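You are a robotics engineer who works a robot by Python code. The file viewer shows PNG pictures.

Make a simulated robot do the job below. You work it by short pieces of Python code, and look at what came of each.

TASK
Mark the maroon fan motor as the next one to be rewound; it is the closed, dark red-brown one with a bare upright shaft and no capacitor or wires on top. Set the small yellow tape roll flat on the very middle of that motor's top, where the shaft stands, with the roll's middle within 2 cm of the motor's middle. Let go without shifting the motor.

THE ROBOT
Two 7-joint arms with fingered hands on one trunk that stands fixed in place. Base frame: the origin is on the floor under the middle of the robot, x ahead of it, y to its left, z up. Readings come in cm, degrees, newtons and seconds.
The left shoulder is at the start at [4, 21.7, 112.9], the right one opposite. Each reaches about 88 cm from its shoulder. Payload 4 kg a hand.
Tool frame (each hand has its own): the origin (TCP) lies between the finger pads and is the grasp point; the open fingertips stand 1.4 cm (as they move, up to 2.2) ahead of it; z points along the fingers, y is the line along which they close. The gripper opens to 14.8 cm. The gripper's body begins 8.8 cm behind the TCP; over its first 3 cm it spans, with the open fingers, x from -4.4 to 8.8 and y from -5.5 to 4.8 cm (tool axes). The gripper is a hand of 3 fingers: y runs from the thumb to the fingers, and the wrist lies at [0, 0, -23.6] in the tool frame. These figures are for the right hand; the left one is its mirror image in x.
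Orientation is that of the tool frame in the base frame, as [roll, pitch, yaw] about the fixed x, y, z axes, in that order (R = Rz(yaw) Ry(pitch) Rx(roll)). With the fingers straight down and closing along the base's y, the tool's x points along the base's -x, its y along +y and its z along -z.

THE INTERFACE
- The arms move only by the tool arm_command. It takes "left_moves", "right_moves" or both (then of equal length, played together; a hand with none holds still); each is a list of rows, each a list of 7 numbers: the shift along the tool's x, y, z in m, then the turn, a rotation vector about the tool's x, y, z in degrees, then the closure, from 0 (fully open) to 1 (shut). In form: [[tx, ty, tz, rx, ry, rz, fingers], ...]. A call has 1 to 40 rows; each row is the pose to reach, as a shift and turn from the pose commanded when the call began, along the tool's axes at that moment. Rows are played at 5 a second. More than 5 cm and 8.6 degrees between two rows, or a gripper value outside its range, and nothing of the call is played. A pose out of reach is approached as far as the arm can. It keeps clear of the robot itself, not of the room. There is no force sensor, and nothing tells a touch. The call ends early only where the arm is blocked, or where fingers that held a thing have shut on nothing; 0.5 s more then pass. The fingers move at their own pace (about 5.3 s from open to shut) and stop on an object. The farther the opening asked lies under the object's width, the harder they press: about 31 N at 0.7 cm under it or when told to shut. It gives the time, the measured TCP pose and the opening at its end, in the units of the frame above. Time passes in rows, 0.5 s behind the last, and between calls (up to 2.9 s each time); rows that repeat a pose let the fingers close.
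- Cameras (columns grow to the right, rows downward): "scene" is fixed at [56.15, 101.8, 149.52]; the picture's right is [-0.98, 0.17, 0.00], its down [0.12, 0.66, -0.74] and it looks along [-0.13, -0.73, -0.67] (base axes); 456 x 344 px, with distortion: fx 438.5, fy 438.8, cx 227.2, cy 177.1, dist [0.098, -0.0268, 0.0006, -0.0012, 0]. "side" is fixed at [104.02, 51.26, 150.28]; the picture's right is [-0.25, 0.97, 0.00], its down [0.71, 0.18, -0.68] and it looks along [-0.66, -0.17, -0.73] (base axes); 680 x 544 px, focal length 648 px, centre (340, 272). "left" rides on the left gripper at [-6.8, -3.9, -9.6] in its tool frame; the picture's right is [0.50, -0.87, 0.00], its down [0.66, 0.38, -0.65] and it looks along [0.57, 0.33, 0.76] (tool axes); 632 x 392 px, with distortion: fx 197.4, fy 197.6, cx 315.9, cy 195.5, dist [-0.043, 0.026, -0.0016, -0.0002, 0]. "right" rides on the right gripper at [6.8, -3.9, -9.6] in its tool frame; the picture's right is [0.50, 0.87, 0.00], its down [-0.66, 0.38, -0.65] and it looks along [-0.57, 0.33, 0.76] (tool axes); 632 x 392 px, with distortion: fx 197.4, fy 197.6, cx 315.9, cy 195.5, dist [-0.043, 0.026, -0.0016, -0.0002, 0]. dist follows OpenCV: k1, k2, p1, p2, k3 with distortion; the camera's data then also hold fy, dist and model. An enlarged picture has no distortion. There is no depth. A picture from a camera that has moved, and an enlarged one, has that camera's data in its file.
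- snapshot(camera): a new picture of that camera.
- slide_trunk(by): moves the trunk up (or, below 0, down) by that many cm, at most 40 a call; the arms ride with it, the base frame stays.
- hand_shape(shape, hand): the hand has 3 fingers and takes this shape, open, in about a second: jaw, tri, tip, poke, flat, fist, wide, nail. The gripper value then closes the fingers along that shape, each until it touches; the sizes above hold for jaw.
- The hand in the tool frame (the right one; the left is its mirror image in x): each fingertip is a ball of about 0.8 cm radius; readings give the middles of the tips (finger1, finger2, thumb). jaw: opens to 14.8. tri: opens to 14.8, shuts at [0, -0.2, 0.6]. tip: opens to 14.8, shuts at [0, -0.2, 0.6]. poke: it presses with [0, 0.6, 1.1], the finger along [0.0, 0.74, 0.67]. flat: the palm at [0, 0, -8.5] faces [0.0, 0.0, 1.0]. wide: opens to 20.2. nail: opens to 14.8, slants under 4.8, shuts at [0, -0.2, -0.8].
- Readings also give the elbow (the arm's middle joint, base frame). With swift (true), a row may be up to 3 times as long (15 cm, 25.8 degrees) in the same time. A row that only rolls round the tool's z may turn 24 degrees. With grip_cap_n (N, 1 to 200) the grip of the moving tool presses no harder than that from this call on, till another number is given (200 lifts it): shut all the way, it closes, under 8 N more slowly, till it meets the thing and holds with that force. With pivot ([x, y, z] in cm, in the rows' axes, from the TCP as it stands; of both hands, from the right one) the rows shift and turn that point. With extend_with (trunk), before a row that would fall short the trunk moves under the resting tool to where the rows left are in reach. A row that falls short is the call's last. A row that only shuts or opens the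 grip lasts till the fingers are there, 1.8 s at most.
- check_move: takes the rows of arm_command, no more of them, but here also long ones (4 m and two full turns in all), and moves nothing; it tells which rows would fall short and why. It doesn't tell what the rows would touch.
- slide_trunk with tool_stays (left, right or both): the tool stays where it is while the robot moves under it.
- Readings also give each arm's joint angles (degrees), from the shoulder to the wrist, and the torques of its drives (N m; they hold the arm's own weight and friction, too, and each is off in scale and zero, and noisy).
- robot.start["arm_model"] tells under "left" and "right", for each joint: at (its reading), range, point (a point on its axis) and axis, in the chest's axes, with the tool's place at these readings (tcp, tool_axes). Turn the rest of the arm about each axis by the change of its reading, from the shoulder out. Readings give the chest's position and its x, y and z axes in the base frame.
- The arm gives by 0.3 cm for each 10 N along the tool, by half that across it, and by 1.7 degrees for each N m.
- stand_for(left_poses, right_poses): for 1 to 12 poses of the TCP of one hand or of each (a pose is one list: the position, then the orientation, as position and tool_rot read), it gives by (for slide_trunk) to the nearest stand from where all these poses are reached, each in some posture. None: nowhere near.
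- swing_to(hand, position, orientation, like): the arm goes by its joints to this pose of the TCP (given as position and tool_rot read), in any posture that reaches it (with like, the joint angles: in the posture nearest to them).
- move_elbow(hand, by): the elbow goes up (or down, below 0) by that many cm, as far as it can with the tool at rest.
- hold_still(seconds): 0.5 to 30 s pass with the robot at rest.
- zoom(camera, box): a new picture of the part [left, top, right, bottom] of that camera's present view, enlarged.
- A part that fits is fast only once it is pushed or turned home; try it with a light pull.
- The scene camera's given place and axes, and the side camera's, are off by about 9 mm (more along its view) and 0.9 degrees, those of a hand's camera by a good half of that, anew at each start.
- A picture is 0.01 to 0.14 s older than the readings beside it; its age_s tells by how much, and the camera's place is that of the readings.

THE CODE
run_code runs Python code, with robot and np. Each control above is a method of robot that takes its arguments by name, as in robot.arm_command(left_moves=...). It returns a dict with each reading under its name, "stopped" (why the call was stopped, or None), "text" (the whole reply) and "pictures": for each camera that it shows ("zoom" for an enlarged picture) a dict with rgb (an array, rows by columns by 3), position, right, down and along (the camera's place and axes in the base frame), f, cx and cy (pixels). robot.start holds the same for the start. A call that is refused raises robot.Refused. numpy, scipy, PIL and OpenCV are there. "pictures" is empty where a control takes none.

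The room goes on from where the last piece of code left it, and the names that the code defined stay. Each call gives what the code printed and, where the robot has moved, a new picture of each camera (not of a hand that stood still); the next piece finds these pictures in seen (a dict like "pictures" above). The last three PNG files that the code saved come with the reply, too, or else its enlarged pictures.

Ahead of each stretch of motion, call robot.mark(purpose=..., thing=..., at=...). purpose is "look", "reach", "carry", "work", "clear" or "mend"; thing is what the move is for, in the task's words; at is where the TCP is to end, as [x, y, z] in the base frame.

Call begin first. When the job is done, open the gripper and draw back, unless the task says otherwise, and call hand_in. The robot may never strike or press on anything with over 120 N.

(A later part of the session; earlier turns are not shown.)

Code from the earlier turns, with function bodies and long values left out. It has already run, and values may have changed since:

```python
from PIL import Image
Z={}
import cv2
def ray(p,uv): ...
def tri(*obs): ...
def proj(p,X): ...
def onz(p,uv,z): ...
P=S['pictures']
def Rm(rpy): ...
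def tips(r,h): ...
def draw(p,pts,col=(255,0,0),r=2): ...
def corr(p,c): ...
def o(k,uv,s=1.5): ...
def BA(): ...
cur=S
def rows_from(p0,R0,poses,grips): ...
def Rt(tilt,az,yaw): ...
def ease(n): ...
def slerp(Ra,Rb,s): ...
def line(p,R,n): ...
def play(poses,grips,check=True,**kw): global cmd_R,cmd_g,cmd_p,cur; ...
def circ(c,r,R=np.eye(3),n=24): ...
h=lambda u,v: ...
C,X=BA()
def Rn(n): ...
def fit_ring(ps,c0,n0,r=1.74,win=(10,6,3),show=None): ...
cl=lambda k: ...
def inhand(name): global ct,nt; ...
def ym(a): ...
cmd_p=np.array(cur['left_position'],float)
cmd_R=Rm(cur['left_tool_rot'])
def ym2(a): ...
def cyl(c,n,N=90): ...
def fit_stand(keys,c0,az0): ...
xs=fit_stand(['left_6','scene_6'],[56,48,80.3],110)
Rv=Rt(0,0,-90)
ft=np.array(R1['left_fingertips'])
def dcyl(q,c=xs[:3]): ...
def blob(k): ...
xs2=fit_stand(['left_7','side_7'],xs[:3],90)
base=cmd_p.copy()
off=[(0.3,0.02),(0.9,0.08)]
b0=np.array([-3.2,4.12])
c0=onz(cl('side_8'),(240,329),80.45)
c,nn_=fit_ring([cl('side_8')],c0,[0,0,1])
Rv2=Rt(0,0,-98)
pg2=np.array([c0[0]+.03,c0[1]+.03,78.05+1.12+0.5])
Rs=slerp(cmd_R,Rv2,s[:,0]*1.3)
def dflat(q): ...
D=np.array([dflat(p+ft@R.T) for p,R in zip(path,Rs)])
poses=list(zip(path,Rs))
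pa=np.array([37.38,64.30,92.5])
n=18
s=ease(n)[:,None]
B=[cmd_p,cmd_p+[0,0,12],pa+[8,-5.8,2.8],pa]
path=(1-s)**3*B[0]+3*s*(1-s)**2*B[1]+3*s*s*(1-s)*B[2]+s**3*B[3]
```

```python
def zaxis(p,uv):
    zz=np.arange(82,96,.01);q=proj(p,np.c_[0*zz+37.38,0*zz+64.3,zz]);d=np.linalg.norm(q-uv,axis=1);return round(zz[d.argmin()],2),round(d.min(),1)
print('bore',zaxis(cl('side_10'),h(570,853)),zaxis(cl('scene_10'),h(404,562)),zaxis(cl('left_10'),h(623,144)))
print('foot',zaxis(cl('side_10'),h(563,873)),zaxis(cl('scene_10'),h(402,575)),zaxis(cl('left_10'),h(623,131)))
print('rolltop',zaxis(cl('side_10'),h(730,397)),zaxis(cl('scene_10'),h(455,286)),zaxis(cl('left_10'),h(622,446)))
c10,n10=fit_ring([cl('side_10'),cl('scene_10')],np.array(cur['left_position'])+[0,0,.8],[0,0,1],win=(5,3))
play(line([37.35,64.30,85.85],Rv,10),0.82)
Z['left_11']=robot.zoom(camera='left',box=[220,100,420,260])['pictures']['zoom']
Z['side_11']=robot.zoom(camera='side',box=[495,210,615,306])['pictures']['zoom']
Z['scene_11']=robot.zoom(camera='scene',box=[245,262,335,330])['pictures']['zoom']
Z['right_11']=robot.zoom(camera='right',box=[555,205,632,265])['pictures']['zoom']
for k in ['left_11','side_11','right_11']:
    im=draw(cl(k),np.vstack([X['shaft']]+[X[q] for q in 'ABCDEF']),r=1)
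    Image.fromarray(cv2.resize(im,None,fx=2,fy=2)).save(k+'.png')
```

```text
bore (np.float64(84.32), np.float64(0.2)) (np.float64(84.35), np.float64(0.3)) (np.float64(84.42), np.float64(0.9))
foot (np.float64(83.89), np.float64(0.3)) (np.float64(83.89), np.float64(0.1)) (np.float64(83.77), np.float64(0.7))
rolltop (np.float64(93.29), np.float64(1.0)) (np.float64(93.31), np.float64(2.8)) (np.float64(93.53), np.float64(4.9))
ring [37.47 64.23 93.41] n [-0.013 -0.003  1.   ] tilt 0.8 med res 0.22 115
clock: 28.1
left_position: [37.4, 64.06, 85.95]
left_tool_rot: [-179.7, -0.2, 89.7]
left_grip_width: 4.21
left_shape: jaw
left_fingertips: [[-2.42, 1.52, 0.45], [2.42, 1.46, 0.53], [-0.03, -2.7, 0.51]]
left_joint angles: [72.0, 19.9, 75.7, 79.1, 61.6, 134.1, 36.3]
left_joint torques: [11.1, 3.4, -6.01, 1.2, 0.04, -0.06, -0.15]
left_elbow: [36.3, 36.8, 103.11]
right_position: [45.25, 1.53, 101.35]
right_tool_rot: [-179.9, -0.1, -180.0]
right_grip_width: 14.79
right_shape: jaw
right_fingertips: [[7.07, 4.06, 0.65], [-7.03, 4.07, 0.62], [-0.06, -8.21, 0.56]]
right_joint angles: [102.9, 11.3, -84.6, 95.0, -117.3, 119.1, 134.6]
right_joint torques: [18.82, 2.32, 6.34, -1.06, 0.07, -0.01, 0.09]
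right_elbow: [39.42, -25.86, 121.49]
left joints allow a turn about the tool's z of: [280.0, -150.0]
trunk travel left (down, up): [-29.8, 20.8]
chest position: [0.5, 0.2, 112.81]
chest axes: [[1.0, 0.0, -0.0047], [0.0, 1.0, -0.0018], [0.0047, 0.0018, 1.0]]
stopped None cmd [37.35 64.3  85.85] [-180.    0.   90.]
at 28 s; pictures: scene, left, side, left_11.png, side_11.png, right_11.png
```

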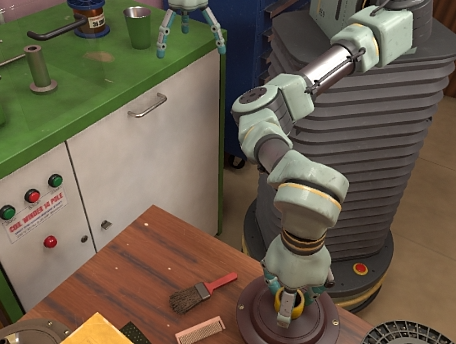

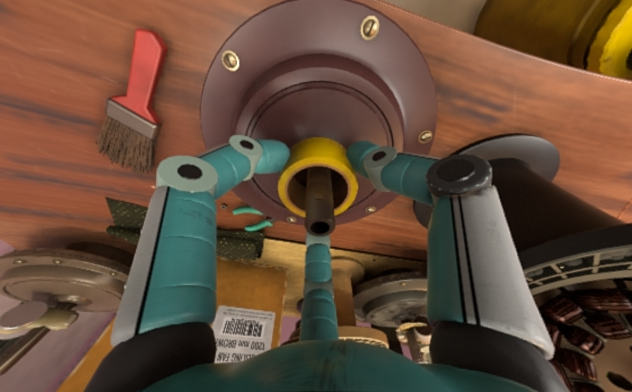

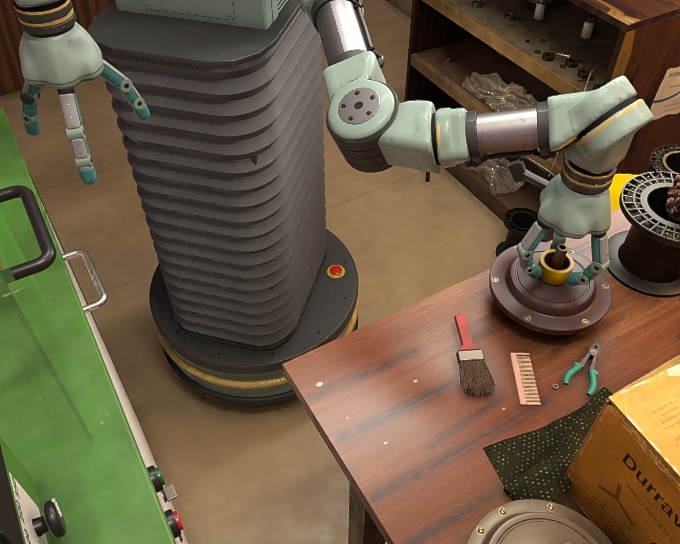

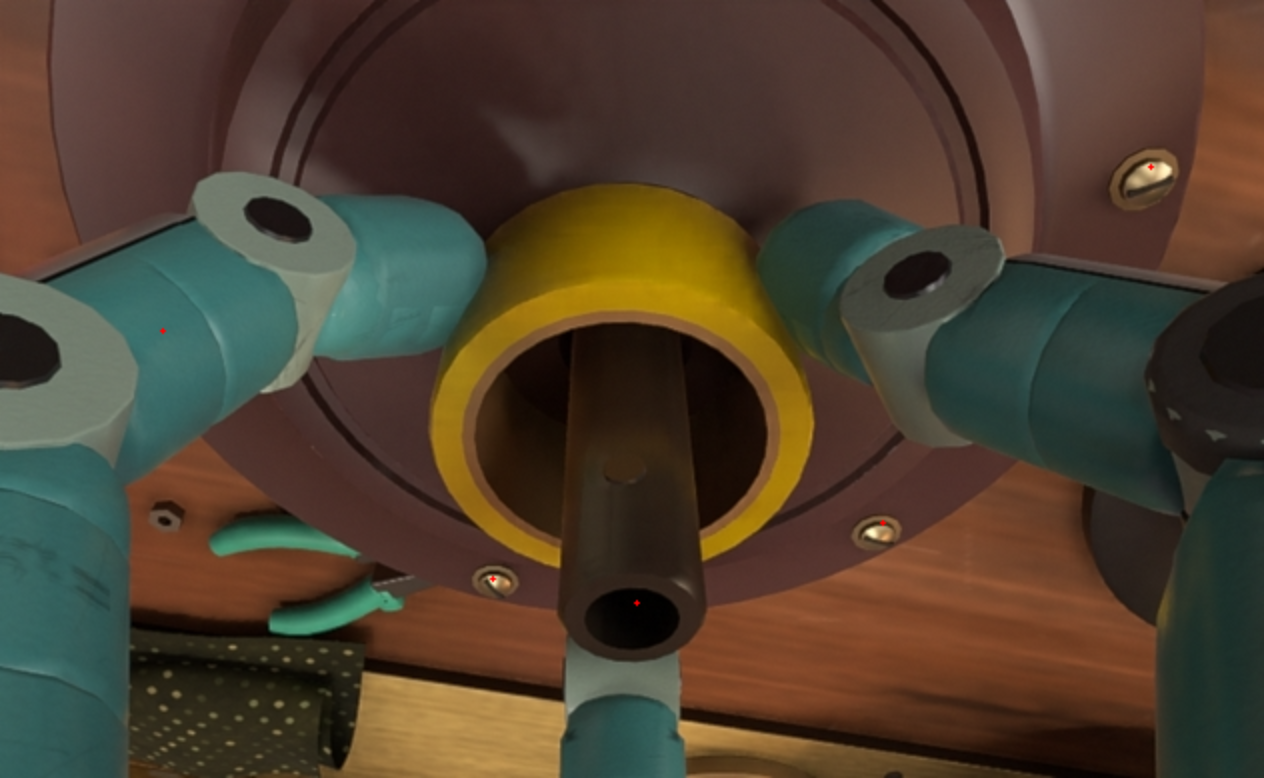

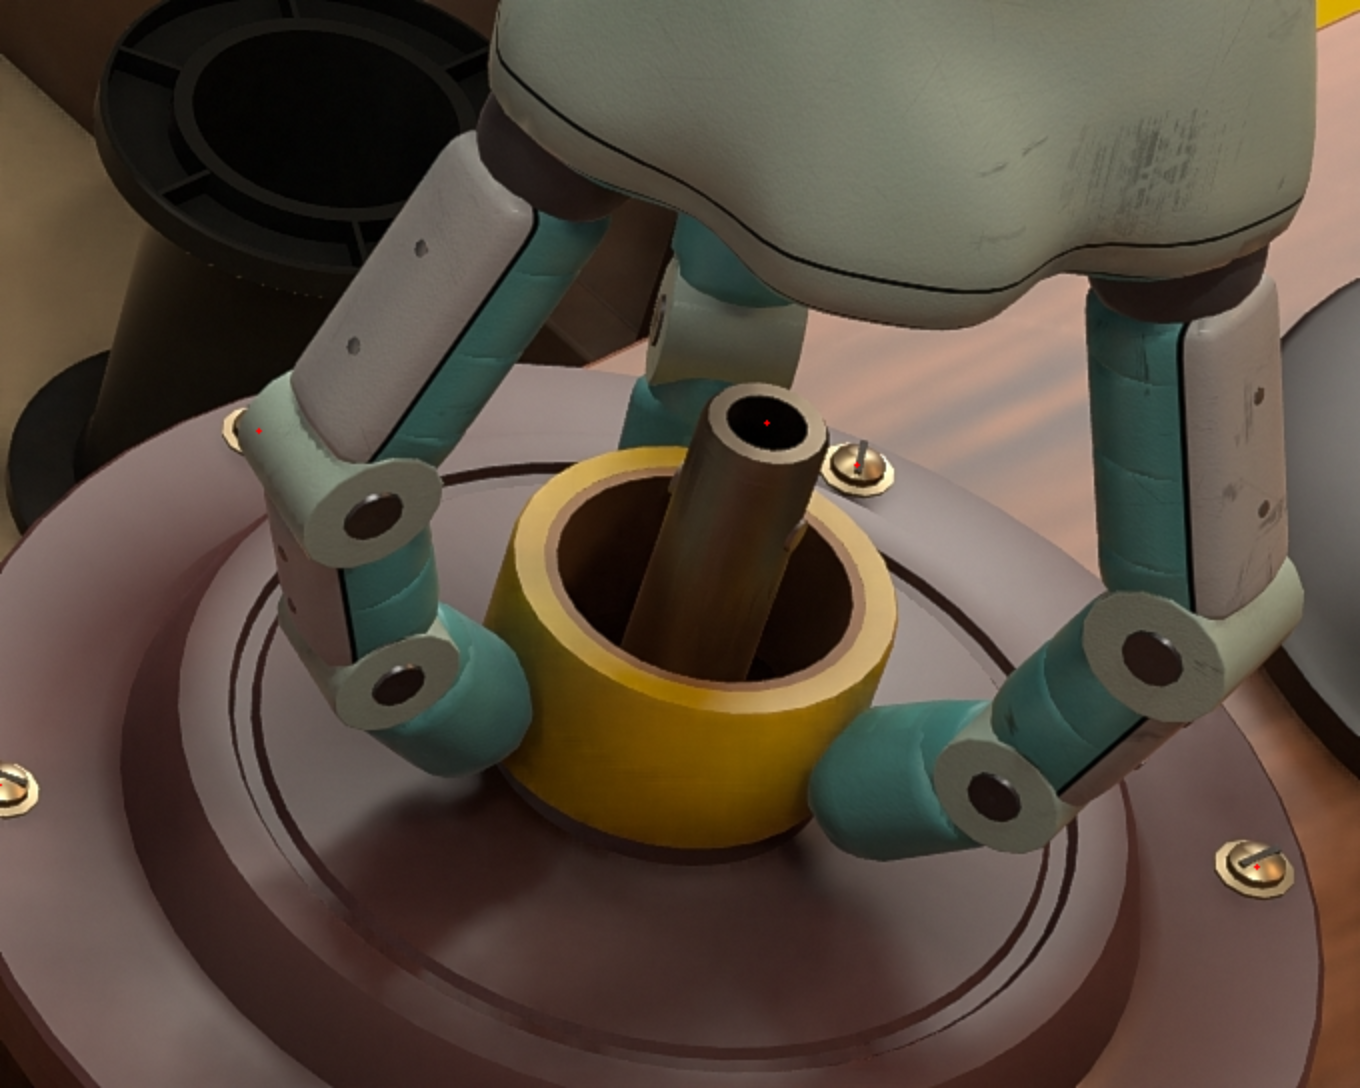

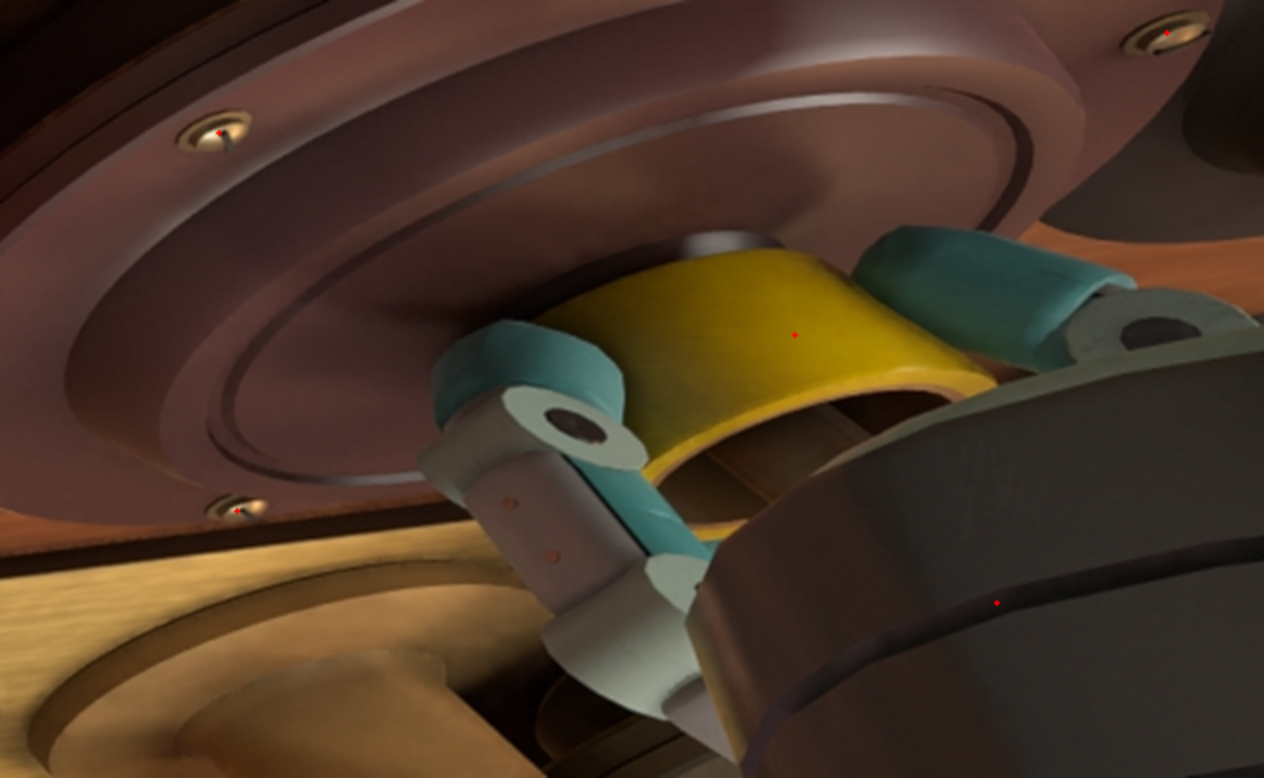

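```python
ps=cmd_p+[0,0.1,-0.13]
play([(ps,Rv)],0.82)
robot.mark(purpose='clear',thing='small yellow tape roll',at=[36.5,60.0,101.0])
n=11;s=ease(n)[:,None];pe=np.array([36.5,60,101.])
B=[ps,ps+[0,0,7],ps+[0,0,11],pe]
path=(1-s)**3*B[0]+3*s*(1-s)**2*B[1]+3*s*s*(1-s)*B[2]+s**3*B[3]
play([(ps,Rv)]+[(p,Rv) for p in path],[0.48]+[0.0]*n)
Z['left_12']=robot.zoom(camera='left',box=[240,50,420,190])['pictures']['zoom']
Z['side_12']=robot.zoom(camera='side',box=[470,220,630,348])['pictures']['zoom']
Z['scene_12']=robot.zoom(camera='scene',box=[222,250,350,344])['pictures']['zoom']
for k in ['left_12','side_12','scene_12']:
    im=draw(cl(k),np.vstack([X['shaft']]+[X[q] for q in 'ABCDEF']),r=1)
    Image.fromarray(cv2.resize(im,None,fx=1.5,fy=1.5)).save(k+'.png')
```

```text
clock: 28.5
left_position: [37.4, 64.1, 85.93]
left_tool_rot: [-179.7, -0.2, 89.7]
left_grip_width: 4.2
left_shape: jaw
left_fingertips: [[-2.42, 1.52, 0.45], [2.42, 1.46, 0.53], [-0.03, -2.7, 0.51]]
left_joint angles: [71.9, 20.1, 75.6, 78.7, 61.9, 134.1, 36.5]
left_joint torques: [10.33, 4.64, -6.06, 1.34, 0.08, -0.14, -0.16]
left_elbow: [35.87, 37.1, 103.23]
right_position: [45.18, 1.39, 101.29]
right_tool_rot: [-180.0, -0.1, -180.0]
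right_grip_width: 14.79
right_shape: jaw
right_fingertips: [[7.07, 4.06, 0.65], [-7.03, 4.07, 0.62], [-0.06, -8.21, 0.56]]
right_joint angles: [102.9, 11.3, -84.6, 94.9, -117.3, 119.1, 134.6]
right_joint torques: [18.28, 1.33, 6.36, -1.07, 0.06, -0.07, 0.12]
right_elbow: [39.42, -25.86, 121.49]
left joints allow a turn about the tool's z of: [280.0, -150.0]
trunk travel left (down, up): [-29.8, 20.8]
chest position: [0.48, 0.13, 112.76]
chest axes: [[1.0, 0.0, -0.0044], [0.0, 1.0, -0.0012], [0.0044, 0.0012, 1.0]]
stopped None cmd [37.35 64.4  85.72] [-180.    0.   90.]
clock: 32.5
left_position: [36.48, 59.82, 101.17]
left_tool_rot: [-179.8, -0.2, 89.7]
left_grip_width: 14.8
left_shape: jaw
left_fingertips: [[-7.21, 4.05, 0.63], [7.14, 4.06, 0.56], [0.01, -8.2, 0.62]]
left_joint angles: [95.3, 13.6, 72.4, 87.1, 35.3, 135.0, 27.3]
left_joint torques: [11.88, -0.65, -7.52, 0.12, -0.17, -0.07, -0.26]
left_elbow: [38.73, 33.02, 117.05]
right_position: [45.18, 1.59, 101.26]
right_tool_rot: [-179.9, -0.1, -180.0]
right_grip_width: 14.79
right_shape: jaw
right_fingertips: [[7.07, 4.06, 0.65], [-7.03, 4.07, 0.62], [-0.06, -8.21, 0.56]]
right_joint angles: [102.9, 11.2, -84.6, 94.9, -117.3, 119.2, 134.6]
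right_joint torques: [18.76, 2.07, 6.37, -0.91, 0.05, -0.02, 0.14]
right_elbow: [39.39, -25.86, 121.14]
left joints allow a turn about the tool's z of: [300.0, -160.0]
trunk travel left (down, up): [-29.8, 20.8]
chest position: [0.52, 0.18, 112.75]
chest axes: [[1.0, 0.0, -0.0048], [0.0, 1.0, -0.0016], [0.0048, 0.0016, 1.0]]
stopped None cmd [ 36.5  60.  101. ] [-180.    0.   90.]
at 32 s; pictures: scene, left, side, left_12.png, side_12.png, scene_12.png
```

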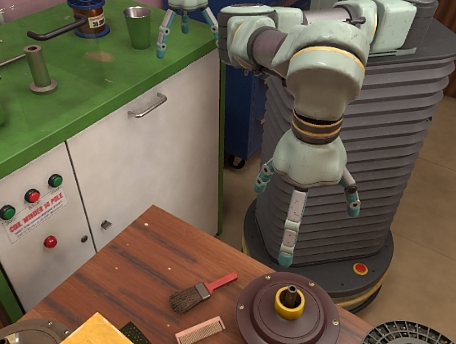

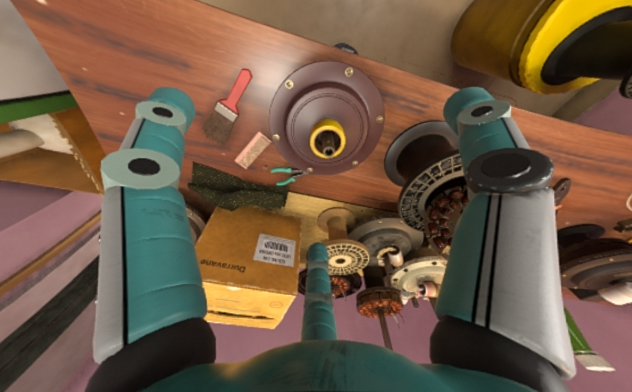

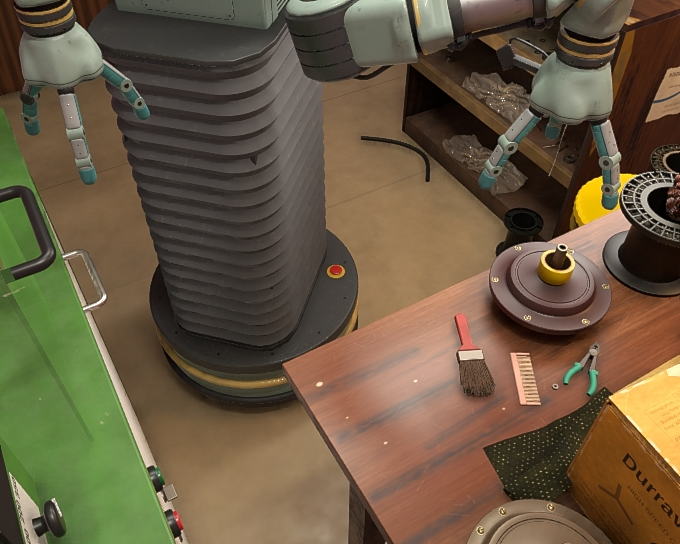

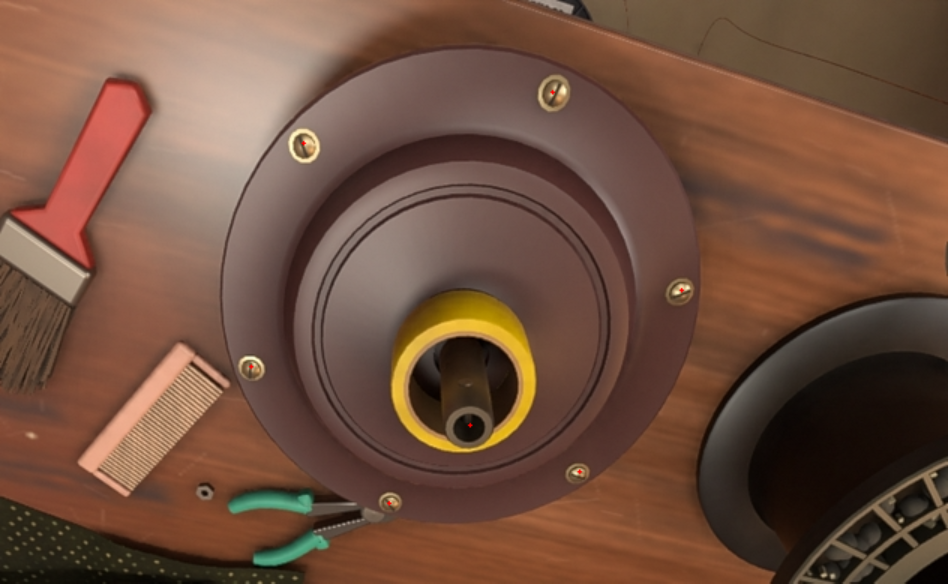

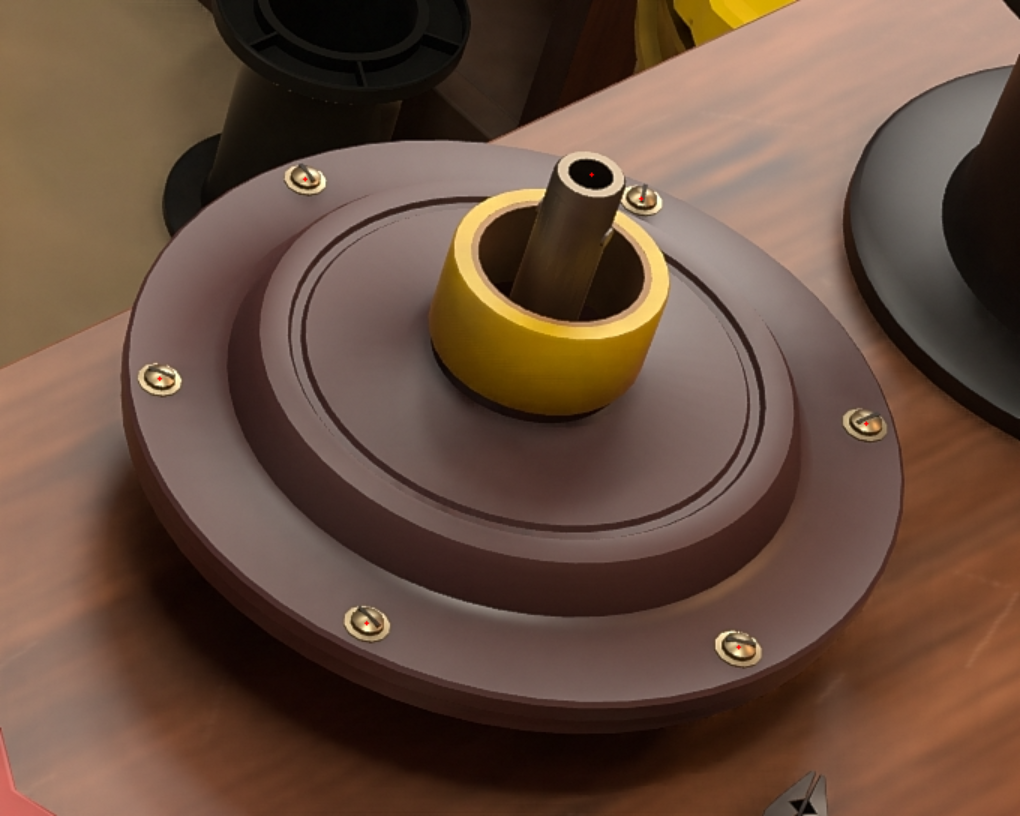

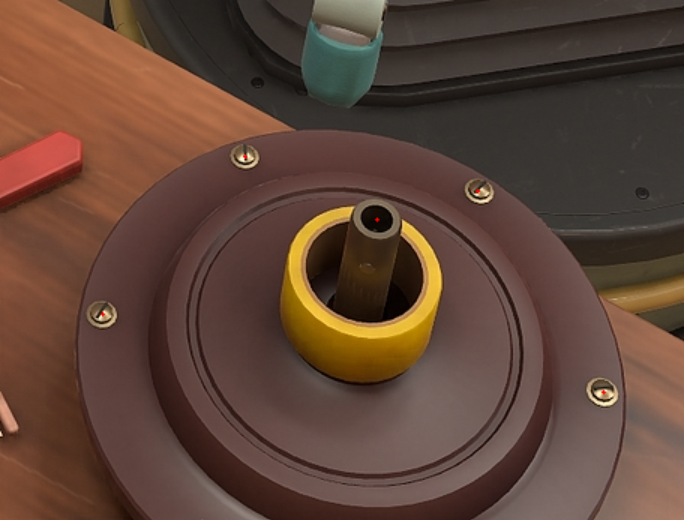

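```python
cF,nF=fit_ring([cl('side_12'),cl('scene_12'),cl('left_12')],[37.4,64.2,86.7],[0,0,1],win=(5,3))
print('offset',np.linalg.norm(cF[:2]-X['shaft'][:2]).round(2))
a=P['side']['rgb'];b=robot.snapshot(camera='side')['pictures']['side']['rgb']
Image.fromarray(cv2.resize(((a.astype(int)+b)//2).astype(np.uint8)[160:,270:],None,fx=2,fy=2)).save('a.png')
```

```text
ring [37.49 64.3  86.8 ] n [-0.01  -0.002  1.   ] tilt 0.6 med res 0.29 199
offset 0.11
at 32 s; pictures: a.png
```

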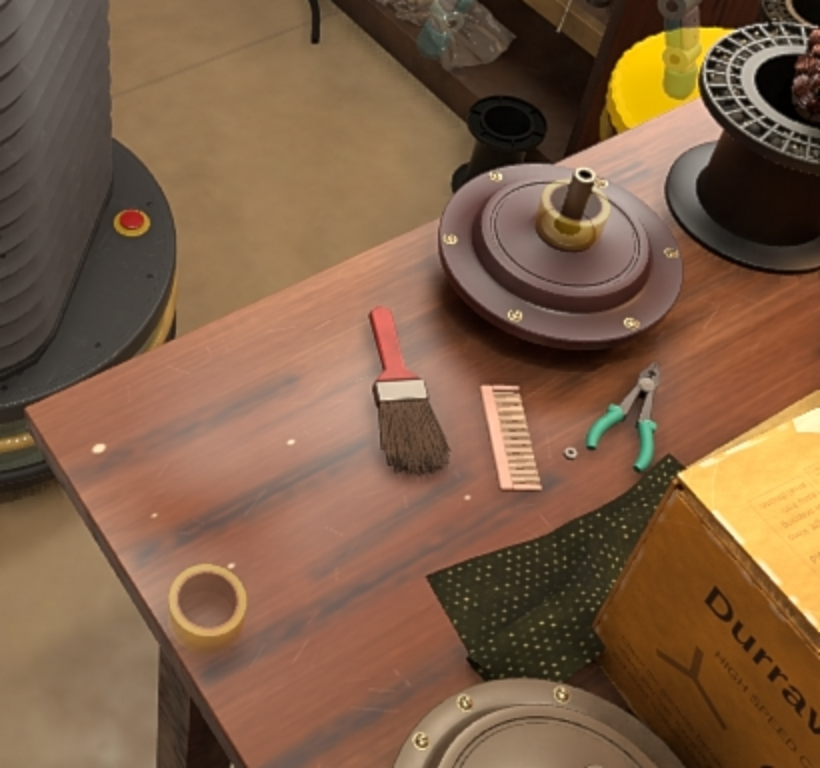

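Request:
hand_in()

```text
Handed in.
```

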